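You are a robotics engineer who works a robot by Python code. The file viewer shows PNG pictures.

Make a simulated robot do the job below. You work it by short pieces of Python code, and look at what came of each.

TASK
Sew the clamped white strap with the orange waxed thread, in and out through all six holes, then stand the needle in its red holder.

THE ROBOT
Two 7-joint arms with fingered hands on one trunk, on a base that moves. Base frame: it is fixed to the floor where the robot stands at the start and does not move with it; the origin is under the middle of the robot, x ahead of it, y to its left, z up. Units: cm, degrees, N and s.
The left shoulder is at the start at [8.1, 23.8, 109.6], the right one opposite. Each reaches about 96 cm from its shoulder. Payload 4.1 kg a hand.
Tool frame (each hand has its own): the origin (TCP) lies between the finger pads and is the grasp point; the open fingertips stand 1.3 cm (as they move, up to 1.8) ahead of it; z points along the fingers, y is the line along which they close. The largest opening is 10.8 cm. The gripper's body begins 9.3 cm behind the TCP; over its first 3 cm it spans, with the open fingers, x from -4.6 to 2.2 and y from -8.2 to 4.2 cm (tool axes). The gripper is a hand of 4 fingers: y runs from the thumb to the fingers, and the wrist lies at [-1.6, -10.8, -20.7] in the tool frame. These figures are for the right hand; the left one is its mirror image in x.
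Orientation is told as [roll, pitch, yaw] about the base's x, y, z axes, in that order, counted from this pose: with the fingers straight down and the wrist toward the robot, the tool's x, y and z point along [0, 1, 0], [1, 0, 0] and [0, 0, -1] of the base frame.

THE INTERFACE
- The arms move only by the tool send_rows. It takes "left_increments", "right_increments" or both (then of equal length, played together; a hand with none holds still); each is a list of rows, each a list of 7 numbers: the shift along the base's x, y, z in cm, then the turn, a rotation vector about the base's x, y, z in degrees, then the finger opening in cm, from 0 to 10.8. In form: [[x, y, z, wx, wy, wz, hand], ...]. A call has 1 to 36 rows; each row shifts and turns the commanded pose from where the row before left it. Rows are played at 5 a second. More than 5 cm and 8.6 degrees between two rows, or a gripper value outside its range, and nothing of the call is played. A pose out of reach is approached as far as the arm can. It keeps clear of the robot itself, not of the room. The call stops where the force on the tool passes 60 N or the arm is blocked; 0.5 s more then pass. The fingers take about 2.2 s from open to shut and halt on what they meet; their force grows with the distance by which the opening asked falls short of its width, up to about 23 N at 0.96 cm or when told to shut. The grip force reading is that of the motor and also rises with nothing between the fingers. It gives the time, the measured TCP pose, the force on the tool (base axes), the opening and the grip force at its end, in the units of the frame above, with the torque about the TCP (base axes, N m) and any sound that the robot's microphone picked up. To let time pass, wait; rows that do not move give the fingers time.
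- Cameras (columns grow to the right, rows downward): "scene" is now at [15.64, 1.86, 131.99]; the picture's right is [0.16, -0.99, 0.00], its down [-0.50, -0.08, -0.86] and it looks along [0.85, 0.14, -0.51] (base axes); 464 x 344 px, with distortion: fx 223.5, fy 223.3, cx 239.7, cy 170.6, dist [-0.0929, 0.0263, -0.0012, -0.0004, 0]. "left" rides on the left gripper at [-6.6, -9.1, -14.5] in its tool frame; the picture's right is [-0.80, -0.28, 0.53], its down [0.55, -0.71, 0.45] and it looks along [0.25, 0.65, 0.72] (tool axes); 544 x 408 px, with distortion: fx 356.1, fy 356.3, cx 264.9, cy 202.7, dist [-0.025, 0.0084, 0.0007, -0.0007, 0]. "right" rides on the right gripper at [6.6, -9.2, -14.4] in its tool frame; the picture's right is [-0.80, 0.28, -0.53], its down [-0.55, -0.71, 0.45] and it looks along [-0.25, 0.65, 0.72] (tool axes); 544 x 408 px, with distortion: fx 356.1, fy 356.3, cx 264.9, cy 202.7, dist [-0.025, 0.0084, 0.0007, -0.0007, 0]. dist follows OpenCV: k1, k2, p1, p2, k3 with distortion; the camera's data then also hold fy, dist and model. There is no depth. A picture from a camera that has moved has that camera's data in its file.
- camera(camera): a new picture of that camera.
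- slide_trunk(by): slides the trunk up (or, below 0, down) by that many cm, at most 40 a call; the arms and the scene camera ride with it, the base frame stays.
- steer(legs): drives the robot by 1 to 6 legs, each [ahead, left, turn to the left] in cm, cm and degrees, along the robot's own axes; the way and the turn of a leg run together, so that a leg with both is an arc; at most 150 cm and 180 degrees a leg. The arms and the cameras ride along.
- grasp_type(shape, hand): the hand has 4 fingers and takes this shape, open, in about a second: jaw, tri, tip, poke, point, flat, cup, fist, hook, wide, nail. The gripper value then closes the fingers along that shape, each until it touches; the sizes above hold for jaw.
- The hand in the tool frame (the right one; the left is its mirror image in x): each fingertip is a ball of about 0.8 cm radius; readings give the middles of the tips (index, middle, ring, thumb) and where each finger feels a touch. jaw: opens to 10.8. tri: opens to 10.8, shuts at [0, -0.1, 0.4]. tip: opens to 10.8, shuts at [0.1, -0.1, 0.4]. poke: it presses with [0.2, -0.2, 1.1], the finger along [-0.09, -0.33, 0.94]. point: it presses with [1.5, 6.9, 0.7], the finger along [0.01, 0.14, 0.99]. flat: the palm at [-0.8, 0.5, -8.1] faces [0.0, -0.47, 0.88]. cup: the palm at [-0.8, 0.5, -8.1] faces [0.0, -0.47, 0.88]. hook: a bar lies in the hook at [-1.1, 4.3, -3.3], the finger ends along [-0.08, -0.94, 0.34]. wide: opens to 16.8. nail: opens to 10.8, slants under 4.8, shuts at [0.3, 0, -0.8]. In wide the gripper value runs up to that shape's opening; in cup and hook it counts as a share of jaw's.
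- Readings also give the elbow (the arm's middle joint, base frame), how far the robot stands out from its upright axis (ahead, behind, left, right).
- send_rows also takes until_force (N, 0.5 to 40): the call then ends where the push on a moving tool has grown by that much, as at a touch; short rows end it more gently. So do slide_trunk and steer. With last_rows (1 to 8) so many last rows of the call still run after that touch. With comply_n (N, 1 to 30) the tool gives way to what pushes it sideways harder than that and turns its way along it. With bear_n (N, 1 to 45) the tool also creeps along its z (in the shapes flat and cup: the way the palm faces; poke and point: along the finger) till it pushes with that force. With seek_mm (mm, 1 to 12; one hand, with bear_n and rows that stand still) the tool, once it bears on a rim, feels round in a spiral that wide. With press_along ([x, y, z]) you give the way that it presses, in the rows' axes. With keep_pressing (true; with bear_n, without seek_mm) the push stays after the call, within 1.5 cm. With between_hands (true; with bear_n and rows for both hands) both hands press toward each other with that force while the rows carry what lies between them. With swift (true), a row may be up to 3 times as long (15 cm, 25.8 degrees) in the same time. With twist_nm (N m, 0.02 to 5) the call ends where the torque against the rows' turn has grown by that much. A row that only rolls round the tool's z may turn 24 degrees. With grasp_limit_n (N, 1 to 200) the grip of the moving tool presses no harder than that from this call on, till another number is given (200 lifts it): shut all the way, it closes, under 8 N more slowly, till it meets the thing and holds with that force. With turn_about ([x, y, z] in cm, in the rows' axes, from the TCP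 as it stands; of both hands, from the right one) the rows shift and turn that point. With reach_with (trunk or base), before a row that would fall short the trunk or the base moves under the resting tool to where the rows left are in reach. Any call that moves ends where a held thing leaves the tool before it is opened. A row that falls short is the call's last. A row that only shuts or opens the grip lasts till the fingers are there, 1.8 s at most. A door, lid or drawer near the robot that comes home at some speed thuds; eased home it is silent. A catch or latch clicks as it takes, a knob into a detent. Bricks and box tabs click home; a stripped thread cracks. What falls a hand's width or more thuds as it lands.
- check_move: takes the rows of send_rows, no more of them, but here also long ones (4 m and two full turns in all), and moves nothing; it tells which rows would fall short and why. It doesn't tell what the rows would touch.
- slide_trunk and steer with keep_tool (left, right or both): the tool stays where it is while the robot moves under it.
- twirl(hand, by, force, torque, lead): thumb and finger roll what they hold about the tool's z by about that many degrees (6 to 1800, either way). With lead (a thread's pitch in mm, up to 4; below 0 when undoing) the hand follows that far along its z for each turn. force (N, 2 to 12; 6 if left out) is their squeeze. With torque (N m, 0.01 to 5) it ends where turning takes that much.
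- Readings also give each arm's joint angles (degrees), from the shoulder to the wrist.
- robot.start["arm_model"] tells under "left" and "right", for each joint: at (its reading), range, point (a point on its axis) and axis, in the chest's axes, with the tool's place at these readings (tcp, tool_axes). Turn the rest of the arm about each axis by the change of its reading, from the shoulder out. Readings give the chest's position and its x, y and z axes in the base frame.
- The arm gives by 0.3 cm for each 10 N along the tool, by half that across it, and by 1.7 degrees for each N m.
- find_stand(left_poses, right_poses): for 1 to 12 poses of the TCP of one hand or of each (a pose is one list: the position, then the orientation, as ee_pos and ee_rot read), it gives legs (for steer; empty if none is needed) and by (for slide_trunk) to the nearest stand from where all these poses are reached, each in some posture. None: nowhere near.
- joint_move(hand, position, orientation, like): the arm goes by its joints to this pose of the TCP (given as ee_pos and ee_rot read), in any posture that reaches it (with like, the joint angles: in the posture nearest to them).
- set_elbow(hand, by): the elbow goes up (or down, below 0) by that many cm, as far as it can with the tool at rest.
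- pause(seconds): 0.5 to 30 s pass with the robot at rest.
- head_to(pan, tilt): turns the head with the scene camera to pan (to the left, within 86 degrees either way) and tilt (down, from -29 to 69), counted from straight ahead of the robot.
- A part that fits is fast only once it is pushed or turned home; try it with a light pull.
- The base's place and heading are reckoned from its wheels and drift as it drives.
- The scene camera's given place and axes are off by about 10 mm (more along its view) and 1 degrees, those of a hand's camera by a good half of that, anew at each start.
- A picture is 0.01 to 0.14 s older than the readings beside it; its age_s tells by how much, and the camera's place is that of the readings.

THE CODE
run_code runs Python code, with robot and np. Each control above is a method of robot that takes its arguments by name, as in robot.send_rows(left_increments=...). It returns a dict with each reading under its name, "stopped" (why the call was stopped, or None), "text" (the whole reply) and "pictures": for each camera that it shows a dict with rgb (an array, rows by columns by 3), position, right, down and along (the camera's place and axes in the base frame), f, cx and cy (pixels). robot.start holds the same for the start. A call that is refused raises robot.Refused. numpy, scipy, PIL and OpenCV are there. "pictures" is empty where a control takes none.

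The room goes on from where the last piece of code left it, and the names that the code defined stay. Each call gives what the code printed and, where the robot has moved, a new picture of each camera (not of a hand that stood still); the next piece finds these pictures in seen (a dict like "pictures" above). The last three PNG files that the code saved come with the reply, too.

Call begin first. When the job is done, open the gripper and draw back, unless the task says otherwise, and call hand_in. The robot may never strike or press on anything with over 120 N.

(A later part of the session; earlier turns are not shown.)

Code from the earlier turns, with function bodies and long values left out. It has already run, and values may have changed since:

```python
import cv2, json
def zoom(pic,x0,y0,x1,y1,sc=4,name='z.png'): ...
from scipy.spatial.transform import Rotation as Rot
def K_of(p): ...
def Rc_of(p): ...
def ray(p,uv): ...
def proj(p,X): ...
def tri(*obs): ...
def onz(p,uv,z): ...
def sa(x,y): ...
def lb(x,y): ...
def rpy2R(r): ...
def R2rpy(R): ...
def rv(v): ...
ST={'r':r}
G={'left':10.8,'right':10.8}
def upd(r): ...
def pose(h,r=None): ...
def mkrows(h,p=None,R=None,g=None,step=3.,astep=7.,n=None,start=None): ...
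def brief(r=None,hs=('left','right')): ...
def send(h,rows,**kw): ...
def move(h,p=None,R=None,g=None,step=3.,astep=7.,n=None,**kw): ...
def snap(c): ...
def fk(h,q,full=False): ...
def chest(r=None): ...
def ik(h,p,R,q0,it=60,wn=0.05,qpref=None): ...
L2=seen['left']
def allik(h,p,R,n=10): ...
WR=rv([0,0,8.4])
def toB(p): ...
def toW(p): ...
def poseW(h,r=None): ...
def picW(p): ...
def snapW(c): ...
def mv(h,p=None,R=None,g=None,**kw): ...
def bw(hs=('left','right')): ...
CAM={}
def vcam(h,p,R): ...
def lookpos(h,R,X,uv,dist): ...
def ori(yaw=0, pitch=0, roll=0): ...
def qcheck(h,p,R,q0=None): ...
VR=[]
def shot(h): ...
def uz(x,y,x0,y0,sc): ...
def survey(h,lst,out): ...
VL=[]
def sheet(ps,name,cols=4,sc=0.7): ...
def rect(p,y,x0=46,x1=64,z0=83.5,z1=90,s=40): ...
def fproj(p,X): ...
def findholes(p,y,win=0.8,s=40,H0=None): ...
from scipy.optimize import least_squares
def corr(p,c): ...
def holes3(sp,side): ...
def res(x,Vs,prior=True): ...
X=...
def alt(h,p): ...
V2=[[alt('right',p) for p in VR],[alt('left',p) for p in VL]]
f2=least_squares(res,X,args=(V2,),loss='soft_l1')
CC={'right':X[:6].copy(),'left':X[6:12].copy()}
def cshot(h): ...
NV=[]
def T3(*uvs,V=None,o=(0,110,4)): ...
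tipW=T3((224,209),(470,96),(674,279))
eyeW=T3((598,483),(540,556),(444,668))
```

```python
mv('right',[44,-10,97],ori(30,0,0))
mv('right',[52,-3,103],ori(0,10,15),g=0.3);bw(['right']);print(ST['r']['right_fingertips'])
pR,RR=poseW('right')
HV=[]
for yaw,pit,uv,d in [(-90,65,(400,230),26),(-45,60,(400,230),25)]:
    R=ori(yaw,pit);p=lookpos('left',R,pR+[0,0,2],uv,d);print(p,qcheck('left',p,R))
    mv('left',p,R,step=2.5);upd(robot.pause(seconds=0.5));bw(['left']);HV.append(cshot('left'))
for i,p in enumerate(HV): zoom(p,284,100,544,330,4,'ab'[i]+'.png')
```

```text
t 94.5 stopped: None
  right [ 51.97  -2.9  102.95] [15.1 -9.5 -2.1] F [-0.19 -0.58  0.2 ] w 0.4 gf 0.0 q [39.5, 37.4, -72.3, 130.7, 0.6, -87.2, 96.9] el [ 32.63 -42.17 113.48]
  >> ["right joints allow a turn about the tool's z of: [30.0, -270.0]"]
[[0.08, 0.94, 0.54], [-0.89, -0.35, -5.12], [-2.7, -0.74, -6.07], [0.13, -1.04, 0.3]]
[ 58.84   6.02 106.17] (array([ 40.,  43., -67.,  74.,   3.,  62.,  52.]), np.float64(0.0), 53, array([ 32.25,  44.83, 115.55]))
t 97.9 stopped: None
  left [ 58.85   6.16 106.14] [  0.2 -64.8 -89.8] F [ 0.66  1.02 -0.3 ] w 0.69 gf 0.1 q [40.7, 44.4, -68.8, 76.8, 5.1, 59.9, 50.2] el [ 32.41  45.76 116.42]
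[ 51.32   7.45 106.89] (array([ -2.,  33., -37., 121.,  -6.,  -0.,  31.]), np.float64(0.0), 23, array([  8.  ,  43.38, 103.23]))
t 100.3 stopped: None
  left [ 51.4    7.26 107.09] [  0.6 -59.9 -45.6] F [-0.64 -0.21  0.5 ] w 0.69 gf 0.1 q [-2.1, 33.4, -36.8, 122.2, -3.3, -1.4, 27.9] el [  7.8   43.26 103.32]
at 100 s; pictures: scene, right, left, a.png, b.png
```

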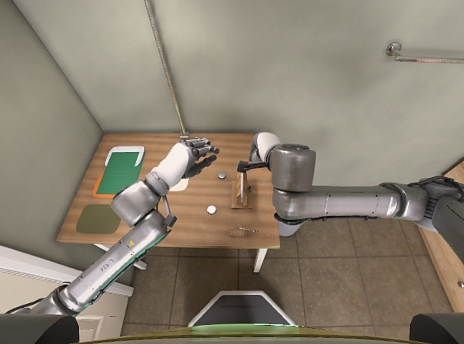

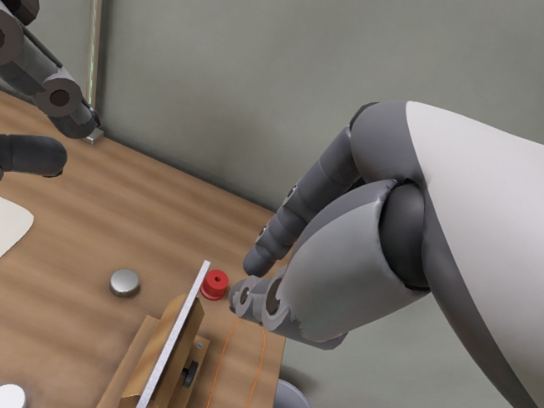

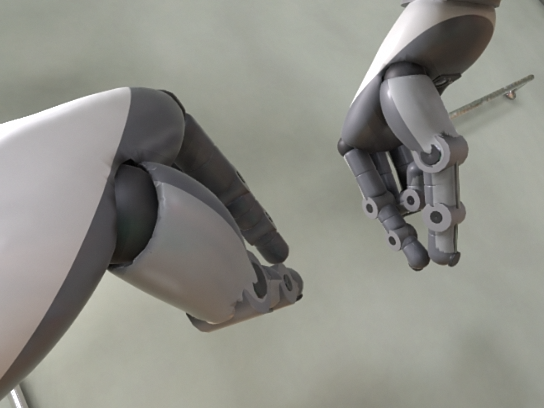

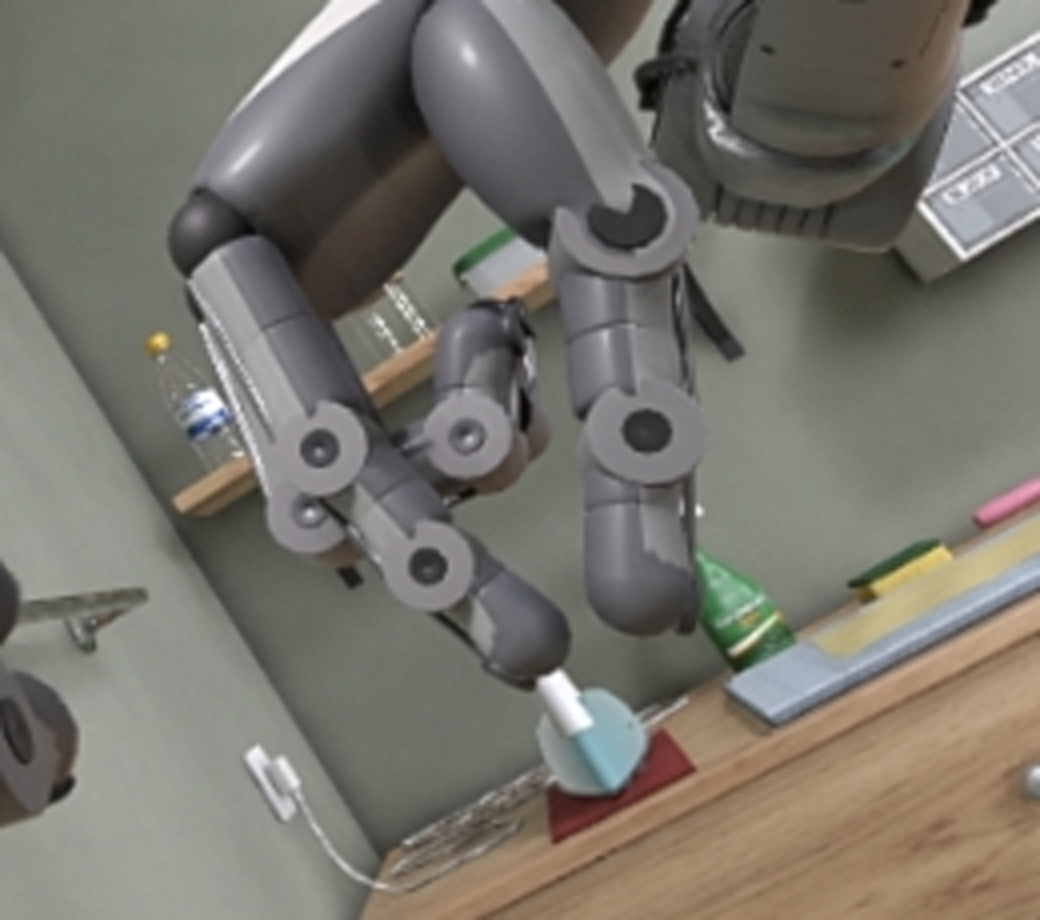

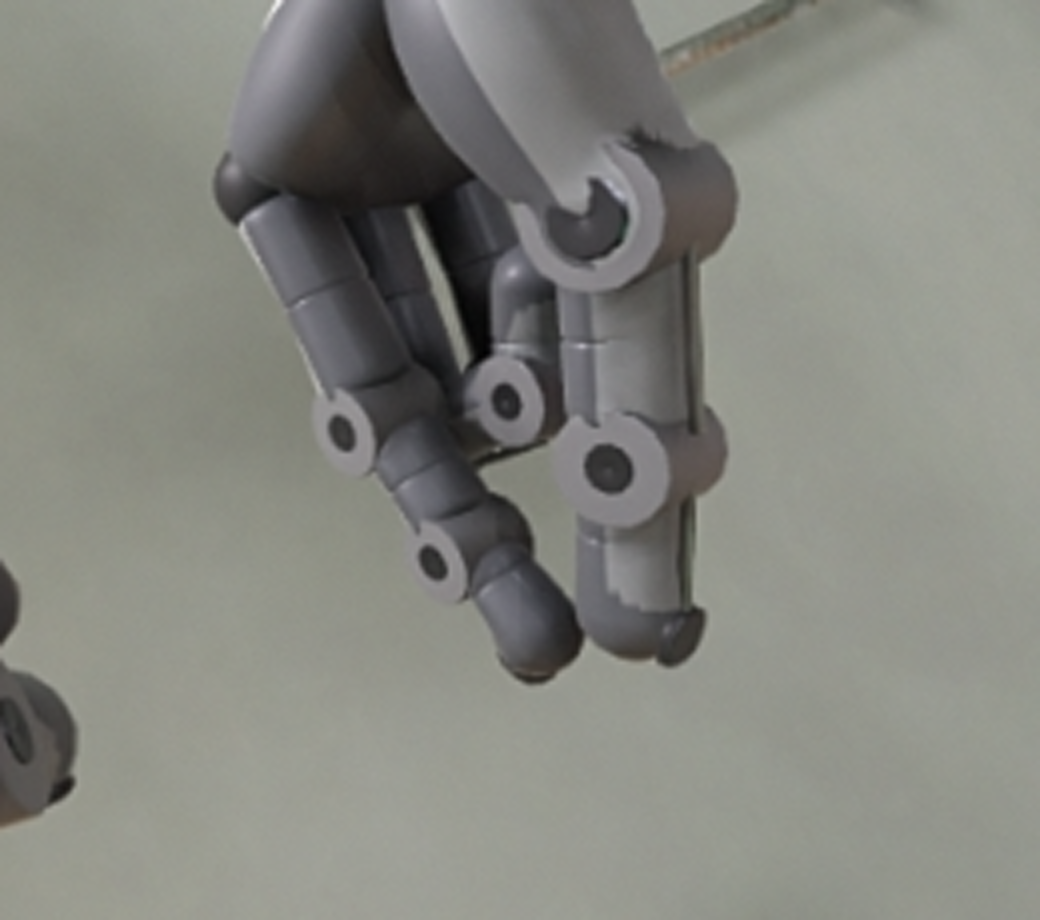

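```python
def tipsW(h,r=None):
    r=r or ST['r'];p,R=poseW(h,r);t=np.array(r[h+'_fingertips']);return p+t[[0,3]]@R.T
def crop(p,c,half=40,sc=10,marks=(),circles=(),lines=(),grid=True):
    x0=int(round(c[0]))-half;y0=int(round(c[1]))-half
    im=cv2.copyMakeBorder(p['rgb'],200,200,200,200,cv2.BORDER_CONSTANT)[y0+200:y0+200+2*half,x0+200:x0+200+2*half]
    im=cv2.resize(im,None,fx=sc,fy=sc,interpolation=cv2.INTER_CUBIC).copy()
    f=lambda uv:(int(round((uv[0]-x0+.5)*sc-.5)),int(round((uv[1]-y0+.5)*sc-.5)))
    for X_,rad in circles:
        v=X_-p['position'];d=np.linalg.norm(v);v=v/d;a=np.cross(v,[0.3,0.2,1]);a/=np.linalg.norm(a);b=np.cross(v,a)
        th=np.linspace(0,2*np.pi,30);P=X_+rad*(np.outer(np.cos(th),a)+np.outer(np.sin(th),b))
        for uv in fproj(p,P): cv2.circle(im,f(uv),1,(0,255,0),-1)
    for a,b in lines:
        for uv in fproj(p,np.linspace(a,b,18)): cv2.circle(im,f(uv),1,(255,0,0),-1)
    for X_ in marks: cv2.drawMarker(im,f(fproj(p,X_)[0]),(0,255,255),cv2.MARKER_CROSS,9,1)
    if grid:
        st=10 if half<=60 else 20
        for u in range((x0//st+1)*st,x0+2*half,st):
            x=f((u,0))[0];cv2.line(im,(x,0),(x,8),(255,255,0),1);cv2.putText(im,str(u),(x-14,20),0,0.4,(255,255,0),1)
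        for v in range((y0//st+1)*st,y0+2*half,st):
            y=f((0,v))[1];cv2.line(im,(0,y),(8,y),(255,255,0),1);cv2.putText(im,str(v),(10,y+4),0,0.4,(255,255,0),1)
    return im
tR=tipsW('right');tL=tipsW('left');pr=cshot('right')
ims=[crop(p,fproj(p,t.mean(0))[0],40,7,circles=[(t[0],0.8),(t[1],0.8)]) for p,t in [(HV[0],tR),(HV[1],tR),(pr,tR),(HV[1],tL)]]
ims.append(crop(pr,fproj(pr,tL.mean(0))[0],56,5,circles=[(tL[0],0.8),(tL[1],0.8)]))
sheet(ims,'a.png',3,1)
```

```text
at 100 s; pictures: a.png
```

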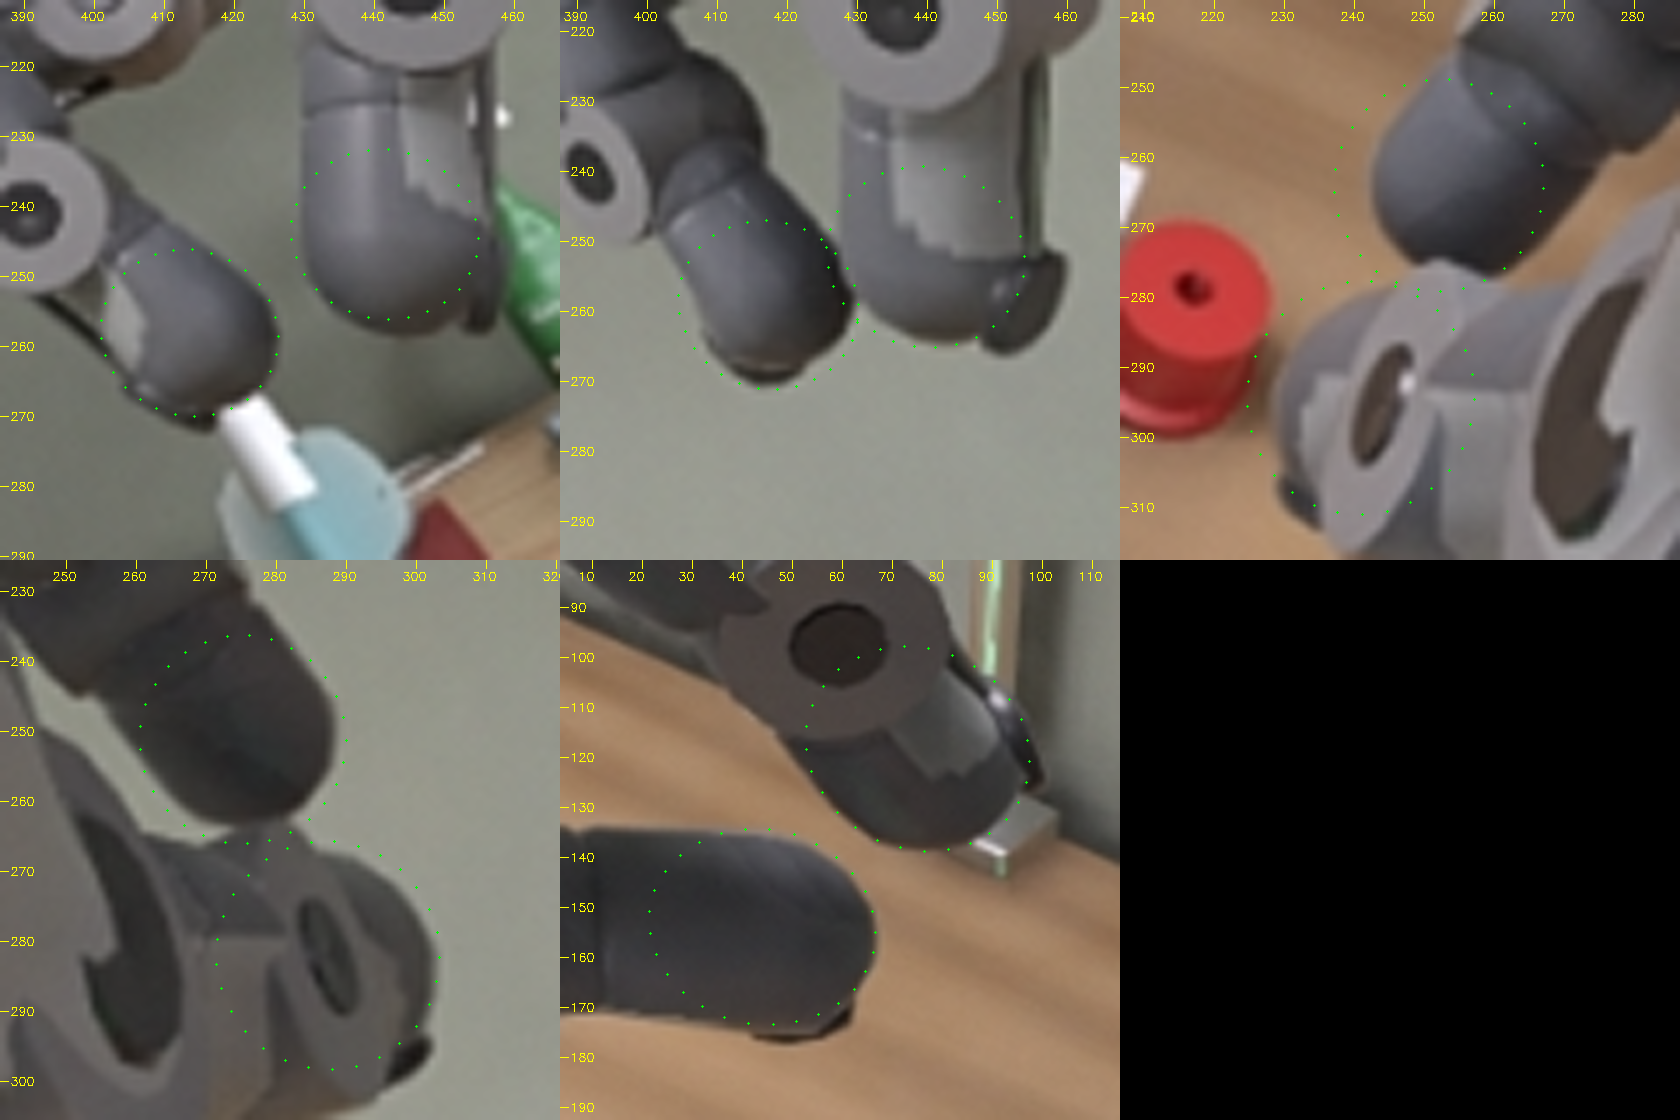

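```python
def blend(h,p,w=0.5,rawc=None):
    a=vcam(h,*p['tcp']);q=dict(p)
    pos=p['position'];M=Rc_of(p)
    if rawc is not None:
        M=M@rv(rawc[3:]).T;pos=pos-M@rawc[:3]
    q['position']=w*a['position']+(1-w)*pos
    M=Rot.from_matrix([Rc_of(a),M]).mean([w+1e-9,1-w+1e-9]).as_matrix();q['right'],q['down'],q['along']=M.T;return q
for w in [0,0.3,0.5,0.7,1]:
    Vb=[[blend('right',p,w) for p in VR],[blend('left',p,w) for p in VL]]
    fb=least_squares(res,X,args=(Vb,),loss='soft_l1');print(w,np.sqrt((res(fb.x,Vb,False)**2).mean()).round(3))
w=0.6
RAW={'right':[blend('right',p,w) for p in VR]+[blend('right',p,w,CC['right']) for p in NV+[pr]],'left':[blend('left',p,w) for p in VL]+[blend('left',p,w,CC['left']) for p in HV]}
# hand masks from constancy
MASK={}
for h in RAW:
    m=np.full((408,544),255,np.uint8)
    poly=np.array([[222,300],[235,240],[280,170],[345,95],[420,90],[544,135],[544,408],[490,408],[420,305],[340,360],[250,335]])
    if h=='left': poly[:,0]=531-poly[:,0];poly[poly[:,0]<0,0]=0
    cv2.fillPoly(m,[poly],0);MASK[h]=cv2.erode(m,np.ones((9,9),np.uint8))
sift=cv2.SIFT_create(contrastThreshold=0.015)
MT=[]
for h in RAW:
    V=RAW[h];kd=[sift.detectAndCompute(cv2.cvtColor(p['rgb'],cv2.COLOR_RGB2GRAY),MASK[h]) for p in V]
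    for i in range(len(V)):
        for j in range(i+1,len(V)):
            ms=cv2.BFMatcher().knnMatch(kd[i][1],kd[j][1],k=2);a=corr(V[i],CC[h]);b=corr(V[j],CC[h]);good=[]
            for m,n in ms:
                if m.distance<0.7*n.distance:
                    ua=kd[i][0][m.queryIdx].pt;ub=kd[j][0][m.trainIdx].pt
                    Xp,_=tri((a,ua),(b,ub));da=(Xp-a['position'])@a['along']
                    if 12<da<400 and np.linalg.norm(fproj(a,Xp)[0]-ua)<4 and np.linalg.norm(fproj(b,Xp)[0]-ub)<4: good.append((ua,ub))
            if len(good)>=4:
                g=np.array(good);un=lambda u:np.c_[cv2.undistortPoints(u[:,None,:].astype(float),K_of(a),np.array(a['dist']))[:,0],np.ones(len(u))]
                MT.append((h,i,j,un(g[:,0]),un(g[:,1])))
print([(h[0],i,j,len(a)) for h,i,j,a,b in MT])
```

```text
0 0.755
0.3 0.536
0.5 0.457
0.7 0.467
1 0.626
[('r', 0, 1, 7), ('r', 0, 2, 5), ('r', 0, 3, 13), ('r', 0, 4, 22), ('r', 0, 5, 26), ('r', 0, 6, 61), ('r', 0, 7, 25), ('r', 0, 8, 10), ('r', 0, 9, 10), ('r', 0, 10, 14), ('r', 1, 2, 34), ('r', 1, 3, 22), ('r', 1, 4, 11), ('r', 1, 6, 5), ('r', 1, 7, 24), ('r', 1, 11, 4), ('r', 2, 3, 11), ('r', 2, 4, 7), ('r', 2, 5, 7), ('r', 2, 6, 8), ('r', 2, 7, 28), ('r', 3, 4, 7), ('r', 3, 6, 8), ('r', 3, 7, 10), ('r', 4, 5, 5), ('r', 4, 6, 10), ('r', 4, 7, 24), ('r', 4, 10, 12), ('r', 5, 6, 9), ('r', 5, 7, 8), ('r', 5, 8, 8), ('r', 5, 9, 26), ('r', 5, 11, 4), ('r', 6, 7, 25), ('r', 6, 8, 8), ('r', 6, 9, 12), ('r', 6, 10, 4), ('r', 7, 10, 7), ('r', 8, 9, 67), ('r', 8, 10, 18), ('r', 9, 10, 18), ('l', 0, 1, 6), ('l', 0, 3, 4), ('l', 0, 4, 8), ('l', 0, 5, 4), ('l', 0, 6, 37), ('l', 0, 7, 11), ('l', 1, 2, 102), ('l', 1, 3, 47), ('l', 1, 4, 9), ('l', 1, 6, 6), ('l', 1, 7, 24), ('l', 1, 8, 52), ('l', 2, 3, 21), ('l', 2, 4, 15), ('l', 2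, 6, 10), ('l', 2, 7, 17), ('l', 2, 8, 29), ('l', 3, 5, 4), ('l', 3, 6, 4), ('l', 3, 7, 6), ('l', 3, 8, 9), ('l', 4, 6, 10), ('l', 4, 7, 24), ('l', 4, 8, 9), ('l', 5, 6, 8), ('l', 6, 7, 7), ('l', 7, 8, 24), ('l', 8, 9, 5)]
at 100 s; pictures: none, as the robot has not moved
```

```python
nR=len(RAW['right']);nL=len(RAW['left'])
FT=[('right',11,tR[0],(255.6,264.0)),('right',11,tR[1],(244.5,296)),('left',9,tL[0],(275.2,250.3)),('left',9,tL[1],(287,282)),
    ('left',8,tR[0],(414.3,258.3)),('left',8,tR[1],(442.5,245.6)),('left',9,tR[0],(417.7,257.5)),('left',9,tR[1],(441,251.5)),('right',11,tL[0],(46,154)),('right',11,tL[1],(75,118))]
def cams(x):
    d=x[19:].reshape(-1,6)
    return {'right':[corr(corr(p,x[:6]),d[i]) for i,p in enumerate(RAW['right'])],'left':[corr(corr(p,x[6:12]),d[nR+i]) for i,p in enumerate(RAW['left'])]}
def res2(x):
    C=cams(x);out=[]
    for h in C:
        for p in C[h][:8]: out.append((fproj(p,holes3(x[12:19],h))-p['holes']).ravel()/0.25)
    for h,i,Xp,uv in FT: out.append((fproj(C[h][i],Xp)[0]-uv)/1.3)
    for h,i,j,a,b in MT:
        A=C[h][i];B=C[h][j];t=B['position']-A['position'];t=t/np.linalg.norm(t);da=a@Rc_of(A).T;db=b@Rc_of(B).T
        na=np.cross(t,da);nb=np.cross(t,db);e=(na*db).sum(1)/np.sqrt((na**2).sum(1)+(nb**2).sum(1));out.append(e*356/0.5)
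    d=x[19:].reshape(-1,6)
    out.append(np.r_[x[:3]/0.6,x[3:6]/0.7,x[6:9]/0.6,x[9:12]/0.7,x[18]/0.1,(d[:,:3]/0.035).ravel(),(d[:,3:]/0.07).ravel()])
    return np.concatenate(out)
fb=least_squares(res2,np.r_[X,np.zeros(6*(nR+nL))],loss='soft_l1',max_nfev=25);XB=fb.x;print(XB[:19]);print(np.sqrt(np.diag(np.linalg.inv(fb.jac.T@fb.jac)))[:19])
C=cams(XB)
for h,i,Xp,uv in FT: print(h,i,fproj(C[h][i],Xp)[0]-uv)
print(XB[19:].reshape(-1,6).std(0))
CC={'right':XB[:6].copy(),'left':XB[6:12].copy()};SP=XB[12:19].copy()
def cshot(h):
    p=corr(blend(h,shot(h),0.6),CC[h]);p['h']=h;p['r']={k:v for k,v in ST['r'].items() if k!='pictures'};return p
NV2=C['right'][8:11]
tipW=T3((224,209),(470,96),(674,279),V=NV2);eyeW=T3((598,483),(540,556),(444,668),V=NV2)
print('tip',tipW,'eye',eyeW,np.linalg.norm(tipW[0]-eyeW[0]))
print(T3((205,326),(362,167),(573,296),V=NV2),T3((312,379),(400,278),(527,388),V=NV2),T3((352,472),(360,380),(432,440),V=NV2))
print(holes3(SP,'right'),holes3(SP,'left'))
```

```text
[ 0.51  0.02  0.05  0.35  0.11 -0.39 -0.41  0.41 -0.07 -0.36 -0.43  0.08 55.6  87.4  -0.66  0.01 -0.96  1.79  0.  ]
[0.03 0.03 0.05 0.06 0.06 0.06 0.04 0.03 0.06 0.06 0.06 0.06 0.02 0.03 0.04 0.04 0.09 0.   0.06]
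right 11 [-1.44  0.19]
right 11 [-1.   -1.04]
left 9 [-0.89 -0.57]
left 9 [-0.48 -1.46]
left 8 [0.53 1.57]
left 8 [0.35 0.  ]
left 9 [0.19 1.61]
left 9 [-0.46  0.36]
right 11 [ 28.13 -34.82]
right 11 [-32.04  37.59]
[0.03 0.03 0.03 0.05 0.04 0.04]
tip (array([41.59,  1.92, 78.62]), [0.02, 0.03, 0.01]) eye (array([40.79, -6.01, 76.15]), [0.03, 0.03, 0.02]) 8.35060961897431
(array([40.13,  1.99, 76.49]), [0.01, 0.01, 0.01]) (array([40.07, -0.41, 76.52]), [0.03, 0.01, 0.02]) (array([38.94, -2.02, 76.12]), [0.06, 0.05, 0.01])
[[51.12 -0.59 87.4 ]
 [52.91 -0.62 87.4 ]
 [54.71 -0.65 87.4 ]
 [56.5  -0.68 87.4 ]
 [58.3  -0.71 87.4 ]
 [60.09 -0.74 87.4 ]] [[51.12  0.09 87.4 ]
 [52.91  0.06 87.4 ]
 [54.71  0.03 87.4 ]
 [56.5  -0.   87.4 ]
 [58.3  -0.03 87.4 ]
 [60.09 -0.07 87.4 ]]
at 100 s; pictures: none, as the robot has not moved
```

```python
def seg(a,b,ra,rb,n=4): return [(np.array(a)+(np.array(b)-np.array(a))*t,ra+(rb-ra)*t) for t in np.linspace(0,1,n)]
def hand_spheres(g=0.3):
    o=(g-0.3)/2;S=[]
    S+=seg((0.1,0.95+o,0.45),(0.3,2.1+o*.8,-1.2),.8,.9,3)+seg((0.3,2.1+o*.8,-1.2),(0.7,3.1+o*.5,-3.7),.9,1.0,3)+seg((0.7,3.1+o*.5,-3.7),(1.2,3.3,-8.3),1,1.1)
    S+=seg((0.1,-1-o,0.3),(0.1,-2.3-o*.8,-2),.87,1.2,3)+seg((0.1,-2.3-o*.8,-2),(0,-3.5-o*.5,-5.3),1.2,1.5,3)+seg((0,-3.5-o*.5,-5.3),(0,-3.8,-10),1.5,2.3)
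    S+=seg((-1,3.2,-3.8),(-1,0.7,-3.7),.95,.9,3)+seg((-1,3.2,-3.8),(-1.2,3.3,-8.5),1,1)+seg((-3.1,2.6,-4.3),(-2.8,0,-4.5),.95,.9,3)+seg((-3.1,2.6,-4.3),(-3.8,3,-8.6),1,1.1)
    for x in (0,-2.6): S+=seg((x,1,-10),(x,-5,-15),2.5,2.5)
    S+=[(np.array([-1.6,-8,-17.]),4),(np.array([-1.6,-10.8,-20.7]),6)]+seg((6.6,-9.6,-15.2),(2,-10,-17),2.4,1.5,3)
    return np.array([s[0] for s in S],float),np.array([s[1] for s in S])
def hs(h,p,R,g=0.3):
    c,rad=hand_spheres(g);c=c.copy()
    if h=='left': c[:,0]*=-1
    return p+c@R.T,rad
BOX={'strap':([48.1,-0.72,84.8],[63.2,0.08,88.65]),'clampT':([50.5,-1.2,84],[60.7,0.6,86.05]),'clamp':([50.5,-2.7,76],[60.7,2.1,84.5]),'base':([49.9,-4.1,76],[61.4,3.6,77.5]),'knob':([54,-4.5,79],[57.2,-2,83]),
 'rest':([38.8,-2.1,76],[41.4,3.6,77.7]),'holder':([65.5,-5.3,76],[69.3,-1.5,78.6]),'table':([35,-13.8,70],[90,70,76.0]),'w1':([46,8,76],[50,12,77.6]),'w2':([60.5,5,76],[64.5,9,77.6]),'wall':([-100,69,0],[200,80,250]),'back':([89,-200,0],[100,200,250]),'lamp':([54,-1,151],[64,55,158])}
def clear(h,p,R,g=0.3,top=3):
    c,rad=hs(h,p,R,g);out=[]
    for k,(a,b) in BOX.items(): out.append((round(float((np.linalg.norm(np.maximum(0,np.maximum(np.array(a)-c,c-np.array(b))),axis=1)-rad).min()),2),k))
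    return sorted(out)[:top]
def clear2(pl,Rl,pr_,Rr_,gl=.3,gr=.3):
    a,ra=hs('left',pl,Rl,gl);b,rb=hs('right',pr_,Rr_,gr);D=np.linalg.norm(a[:,None]-b[None],axis=2)-ra[:,None]-rb[None]
    return round(float(D.min()),2),tuple(map(int,np.unravel_index(D.argmin(),D.shape)))
PC={'right':np.array([0.1,-0.05,0.40]),'left':np.array([-0.11,-0.05,0.40])}
nd=(tipW[0]-eyeW[0]);nd/=np.linalg.norm(nd);gp=eyeW[0]+2.65*nd
Rp=ori(-np.degrees(np.arctan2(nd[0],nd[1])),0,40);pp=gp-Rp@PC['right'];print(gp,pp,clear('right',pp,Rp,1.6),qcheck('right',pp,Rp))
Rl=ori(-65,15);pl=lookpos('left',Rl,gp+[0,1,0],(420,260),31);print(pl,clear('left',pl,Rl),clear2(pl,Rl,pp,Rp),qcheck('left',pl,Rl))
mv('left',[50,18,102],ori(-50,30))
mv('right',[42,-9,92],Rp,g=1.6);print(ST['r']['right_fingertips']);bw(['right'])
```

```text
[41.04 -3.49 76.94] [41.06 -3.83 77.18] [(0.1, 'table'), (0.43, 'rest'), (5.41, 'base')] (array([ -5.,  27., -55.,  98., -23., -26.,  99.]), np.float64(0.0), 46, array([  5.23, -39.27, 101.09]))
[44.75  5.86 90.03] [(4.9, 'strap'), (7.07, 'clampT'), (7.29, 'clamp')] (12.45, (0, 7)) (array([ 30.,  52., -77., 120.,  16., -26.,  30.]), np.float64(0.0), 24, array([ 25.21,  50.57, 115.37]))
[[-0.01, 1.46, 0.54], [-0.89, -0.35, -5.12], [-2.7, -0.74, -6.07], [0.02, -1.72, 0.32]]
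t 104.0 stopped: None
  right [42.04 -9.12 91.96] [39.6  0.2 -5.8] F [ 1.09 -0.16  0.3 ] w 1.4 gf 0.0 q [9.0, 51.1, -66.8, 125.9, -16.8, -44.0, 113.7] el [ 13.66 -51.97 110.95]
  >> ["right joints allow a turn about the tool's z of: [100.0, -330.0]"]
at 104 s; pictures: scene, right, left
```

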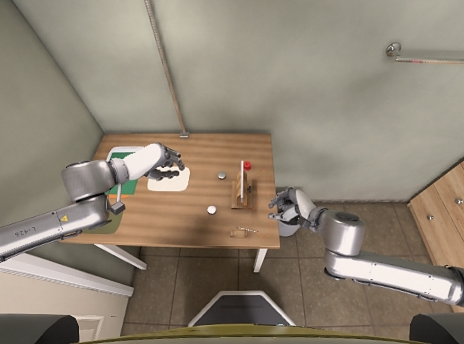

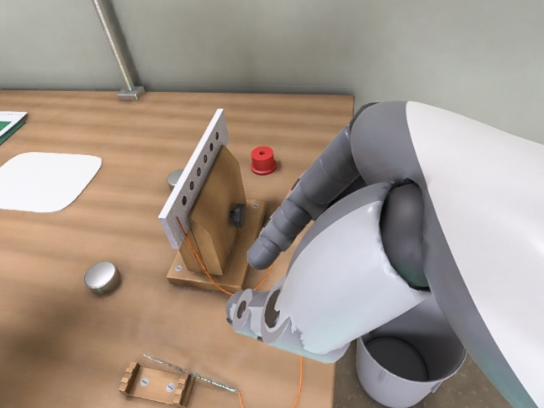

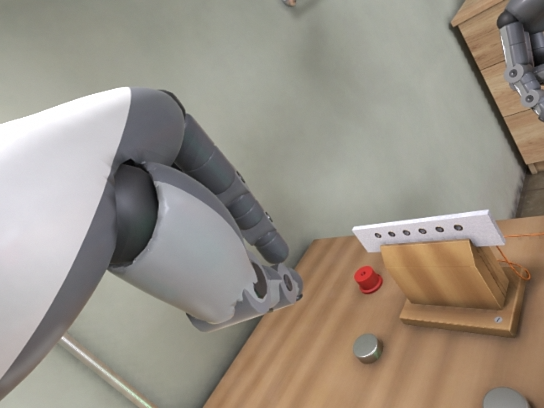

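```python
pts=[(440,528),(500,505),(518,450),(490,385),(420,315),(350,240),(328,180),(350,138),(390,130),(440,160),(520,250),(600,350),(700,440),(790,510),(833,570),(820,635),(765,662),(710,653)]
P=np.array([toW(onz(L2,uz(*a,265,130,5),76.5)) for a in pts]);print(P[[0,1,2,7,-1]],np.linalg.norm(np.diff(P,axis=0),axis=1).sum()+np.linalg.norm(P[0]-[49.3,-0.6,87.4]))
def poseB(h):
    p=shot(h);b=blend(h,p,0.6);R=Rc_of(b)@CAM[h]['R'].T
    Rt=p['tcp'][1];pc=p['position']-Rt@CAM[h]['t']
    return 0.65*p['tcp'][0]+0.35*pc,R
def fine(h,p,R,g=None,tol=0.07,it=2,**kw):
    for i in range(it):
        p0,R0_=poseB(h);d=p-p0;w=Rot.from_matrix(R@R0_.T).as_rotvec(degrees=True)
        if np.linalg.norm(d)<tol and np.linalg.norm(w)<0.5: break
        assert np.linalg.norm(d)<1.5 and np.linalg.norm(w)<6,(d,w)
        gg=G[h] if g is None else g
        send(h,[list(map(float,np.r_[WR@d,WR@w,gg])),[0,0,0,0,0,0,gg]],**kw)
    p0,R0_=poseB(h);return p-p0
mv('left',pl,Rl,step=2.5)
mv('right',pp+[0,-0.5,2.2],Rp,step=2);print(fine('right',pp+[0,-0.5,2.2],Rp));bw()
a=cshot('right');b=cshot('left');t=tipsW('right')
sheet([crop(p,fproj(p,gp+[0,1,1])[0],70,6,circles=[(t[0],0.8),(t[1],0.8)],marks=[gp,tipW[0],eyeW[0]]) for p in (a,b)],'a.png',2,1)
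```

```text
[[ 49.36  -3.32  76.5 ]
 [ 48.57  -5.45  76.5 ]
 [ 49.83  -7.2   76.5 ]
 [ 66.2  -10.7   76.5 ]
 [ 39.77  -7.38  76.5 ]] 66.61677848565928
[ 0.04  0.01 -0.  ]
t 109.3 stopped: None
  left [44.67  6.   90.08] [  0.2 -15.3 -64.7] F [ 0.11  0.08 -0.4 ] w 0.69 gf 0.0 q [28.1, 51.8, -75.2, 121.3, 16.4, -27.2, 28.3] el [ 24.19  50.4  114.8 ]
  right [41.04 -4.32 79.44] [40.1  0.  -5.6] F [-0.9   0.03  0.8 ] w 1.4 gf 0.1 q [1.7, 35.1, -64.2, 101.5, -30.5, -30.4, 115.7] el [  9.61 -43.52 103.48]
  >> ["right joints allow a turn about the tool's z of: [130.0, -310.0]"]
at 109 s; pictures: scene, right, left, a.png
```

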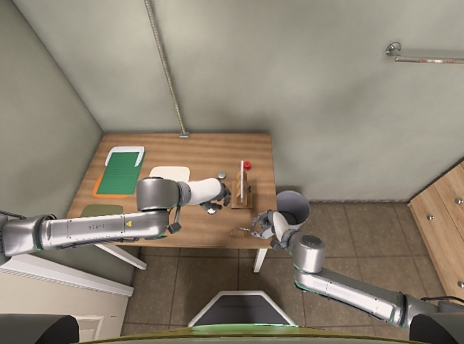

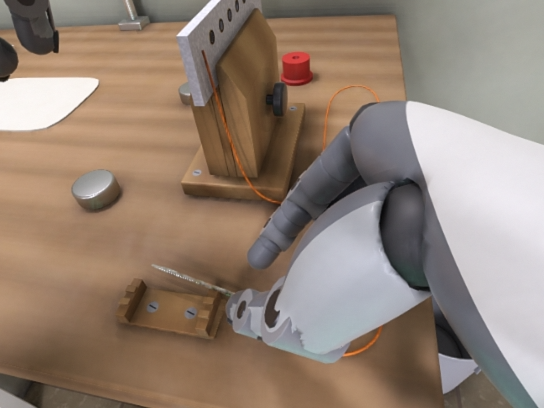

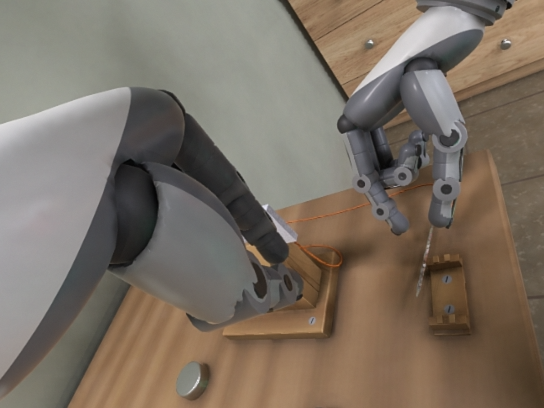

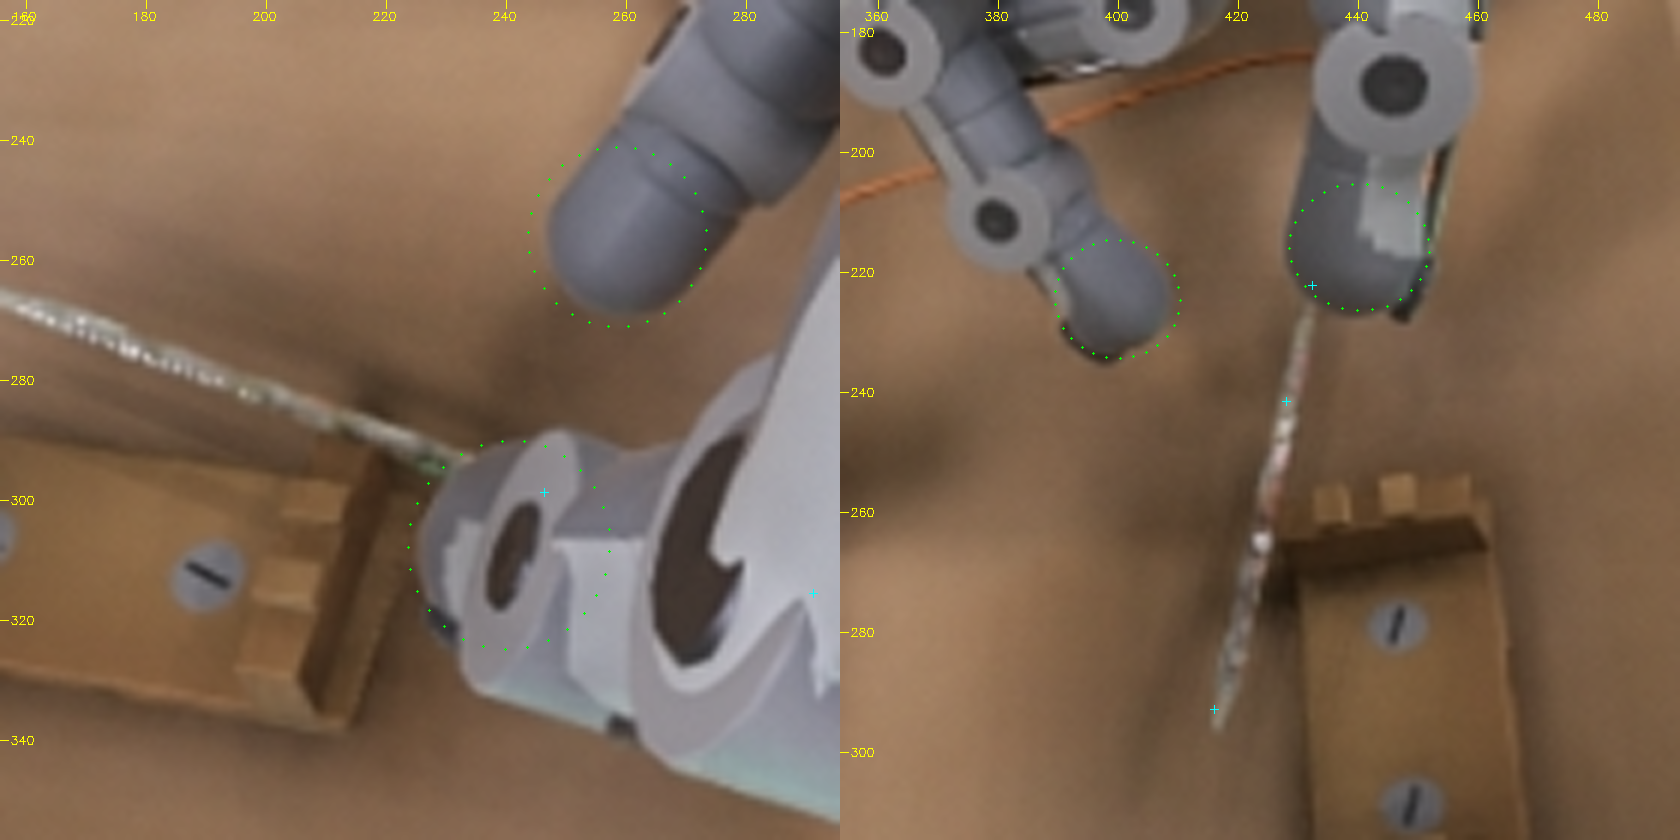

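```python
pg=pp+[-0.06,0,0.03]
mv('right',pg,Rp,step=0.5,until_force=4);bw(['right']);print(fine('right',pg,Rp,until_force=4));bw(['right'])
def both(c,half=60,sc=7,hands=('right',),marks=(),lines=(),name='a.png'):
    a=cshot('right');b=cshot('left');cs=[(t,0.8) for h in hands for t in tipsW(h)]
    sheet([crop(p,np.clip(fproj(p,c)[0],[0,0],[544,408]),half,sc,circles=cs,marks=marks,lines=lines) for p in (a,b)],name,2,1);return a,b
a,b=both(gp+[0,1,0],marks=[gp,tipW[0]]);print(tipsW('right'),tipsW('right').mean(0)-gp)
```

```text
STOPPED stopped in row 5 (right hand): the force on the tool changed by as much as was asked; the commanded pose now lies on the row's line, as far along as the tool got
t 111.1 stopped: stopped in row 5 (right hand): the force on the tool changed by as much as was asked; the commanded pose now lies on the row's line, as far along as the tool got
  right [40.96 -3.77 77.4 ] [40.1  0.  -5.7] F [0.17 0.48 0.3 ] w 1.46 gf 0.1 q [1.1, 32.8, -63.5, 97.0, -33.4, -27.7, 117.3] el [  8.89 -42.3  102.91]
  >> ["right joints allow a turn about the tool's z of: [140.0, -310.0]", "stopped in row 5 (right hand): the force on the tool changed by as much as was asked; the commanded pose now lies on the row's line, as far along as the tool got"]
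STOPPED stopped in row 2 (right hand): the force on the tool changed by as much as was asked; the commanded pose now lies on the row's line, as far along as the tool got
STOPPED stopped in row 2 (right hand): the force on the tool changed by as much as was asked; the commanded pose now lies on the row's line, as far along as the tool got
[-0.03  0.02 -0.16]
t 113.1 stopped: stopped in row 2 (right hand): the force on the tool changed by as much as was asked; the commanded pose now lies on the row's line, as far along as the tool got
  right [41.01 -3.87 77.37] [40.3 -0.1 -5.6] F [0.21 0.07 0.2 ] w 1.46 gf 0.1 q [1.0, 32.7, -63.2, 96.9, -33.4, -27.4, 117.1] el [  8.8  -42.16 102.42]
  >> ["right joints allow a turn about the tool's z of: [140.0, -310.0]", "stopped in row 2 (right hand): the force on the tool changed by as much as was asked; the commanded pose now lies on the row's line, as far along as the tool got"]
[[42.5  -3.68 76.95]
 [39.32 -3.48 77.14]] [-0.13 -0.09  0.11]
at 113 s; pictures: scene, right, a.png
```

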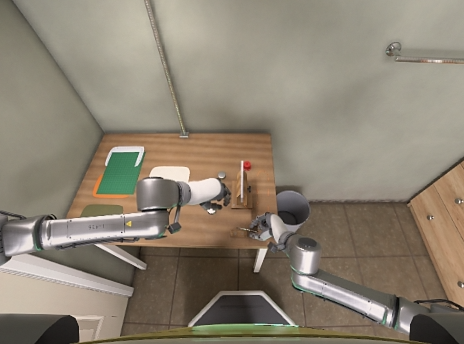

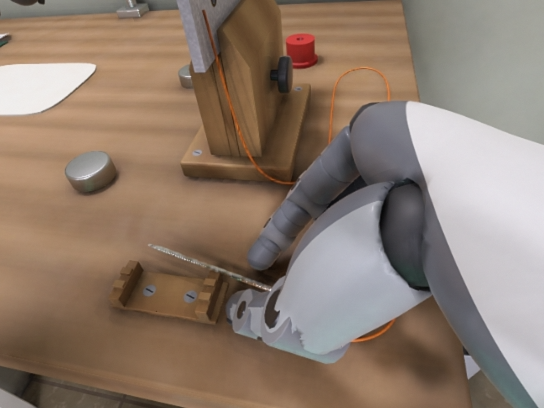

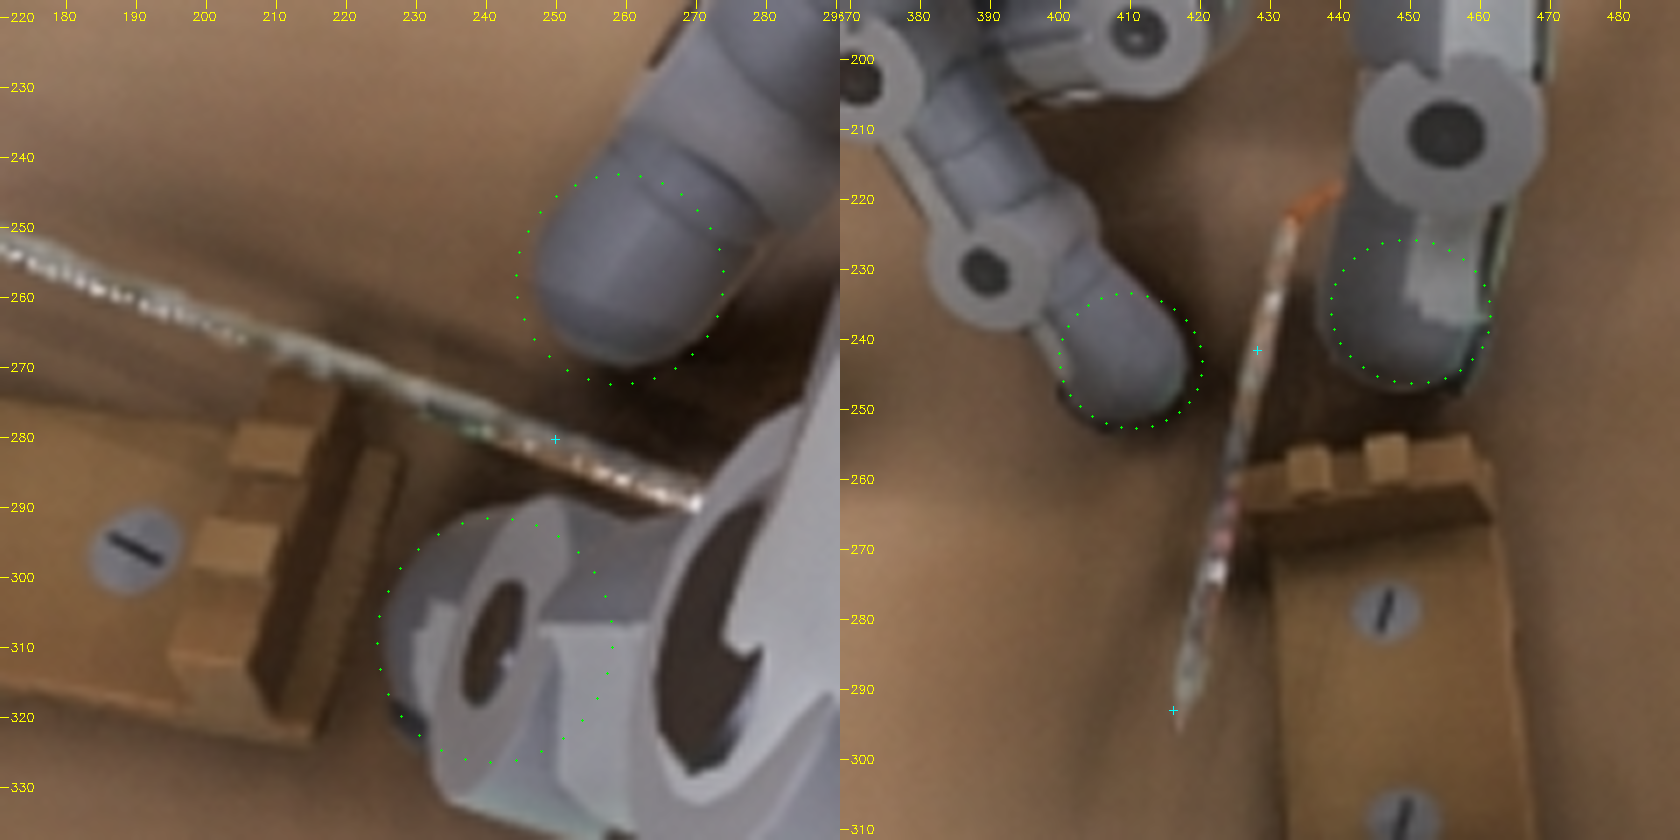

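```python
def rel(h,d,g=None,n=1,hold=1,**kw):
    g=G[h] if g is None else g
    return send(h,[list(map(float,np.r_[WR@np.array(d,float)/n,0,0,0,g]))]*n+[[0,0,0,0,0,0,g]]*hold,**kw)
def grip(h,g,n=1,**kw):
    return send(h,[[0,0,0,0,0,0,g]]*n,**kw)
rel('right',[0.04,0.22,0.02]);grip('right',0.8);print(ST['r']['right_fingertips'])
grip('right',0.0,3,grasp_limit_n=15);bw(['right']);print(ST['r']['text'])
a,b=both(gp+[0,1,0],marks=[gp,tipW[0]]);print(tipsW('right'),tipsW('right').mean(0)-gp)
```

```text
[[0.06, 1.28, 0.52], [-0.95, -0.38, -5.13], [-2.7, -0.74, -6.07], [0.08, -1.19, 0.44]]
t 116.3 stopped: None
  right [41.04 -3.62 77.76] [40.3 -0.1 -5.7] F [ 0.01 -1.32  7.  ] w 0.01 gf 5.1 q [1.2, 32.7, -63.3, 97.1, -33.1, -27.6, 117.0] el [  9.06 -42.25 102.66]
  >> ["right joints allow a turn about the tool's z of: [140.0, -310.0]"]
time: 116.3
left_ee_pos: [62.62, 31.99, 90.07]
left_ee_rot: [0.2, -15.3, -56.3]
left_wrist_force: [0.0, 0.0, 0.4]
left_mean force: [0.03, -0.08, 0.09]
left_torque: [0.01, 0.03, 0.0]
left_gripper_width: 0.69
left_gripper_force: 0.1
left_shape: tip
left_fingertips: [[-0.07, 0.96, 0.46], [0.97, -0.4, -5.0], [2.64, -0.84, -6.0], [-0.16, -1.08, 0.32]]
left_joint angles: [28.1, 51.7, -75.3, 121.2, 16.5, -27.1, 28.3]
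left_elbow: [35.9, 72.91, 114.8]
right_ee_pos: [60.46, 21.93, 77.76]
right_ee_rot: [40.3, -0.1, 2.7]
right_wrist_force: [0.2, -1.3, 7.0]
right_mean force: [0.33, -0.59, 3.33]
right_torque: [0.03, 0.06, -0.01]
right_gripper_width: 0.01
right_gripper_force: 5.1
right_shape: tip
right_fingertips: [[0.21, 0.05, 0.31], [-1.08, -0.39, -5.61], [-2.72, -0.74, -6.6], [0.04, -0.73, 0.34]]
right_touch: [[0.12, -0.25, 0.61], -, -, -]
right_joint angles: [1.2, 32.7, -63.3, 97.1, -33.1, -27.6, 117.0]
right_elbow: [34.46, -20.95, 102.66]
right joints allow a turn about the tool's z of: [140.0, -310.0]
trunk travel left (down, up): [-87.0, 7.0]
robot x, y, heading: [19.32, 19.51, 8.4]
stands out: [49.8, 28.9, 57.6, 50.3]
chest position: [19.42, 19.56, 136.46]
chest axes: [[0.9894, 0.1455, -0.0018], [-0.1455, 0.9894, -0.0002], [0.0017, 0.0005, 1.0]]
head pan, tilt: [0.0, 55.1]
[[41.13 -3.27 77.66]
 [40.34 -3.3  77.53]] [-0.31  0.21  0.66]
at 116 s; pictures: scene, right, a.png
```

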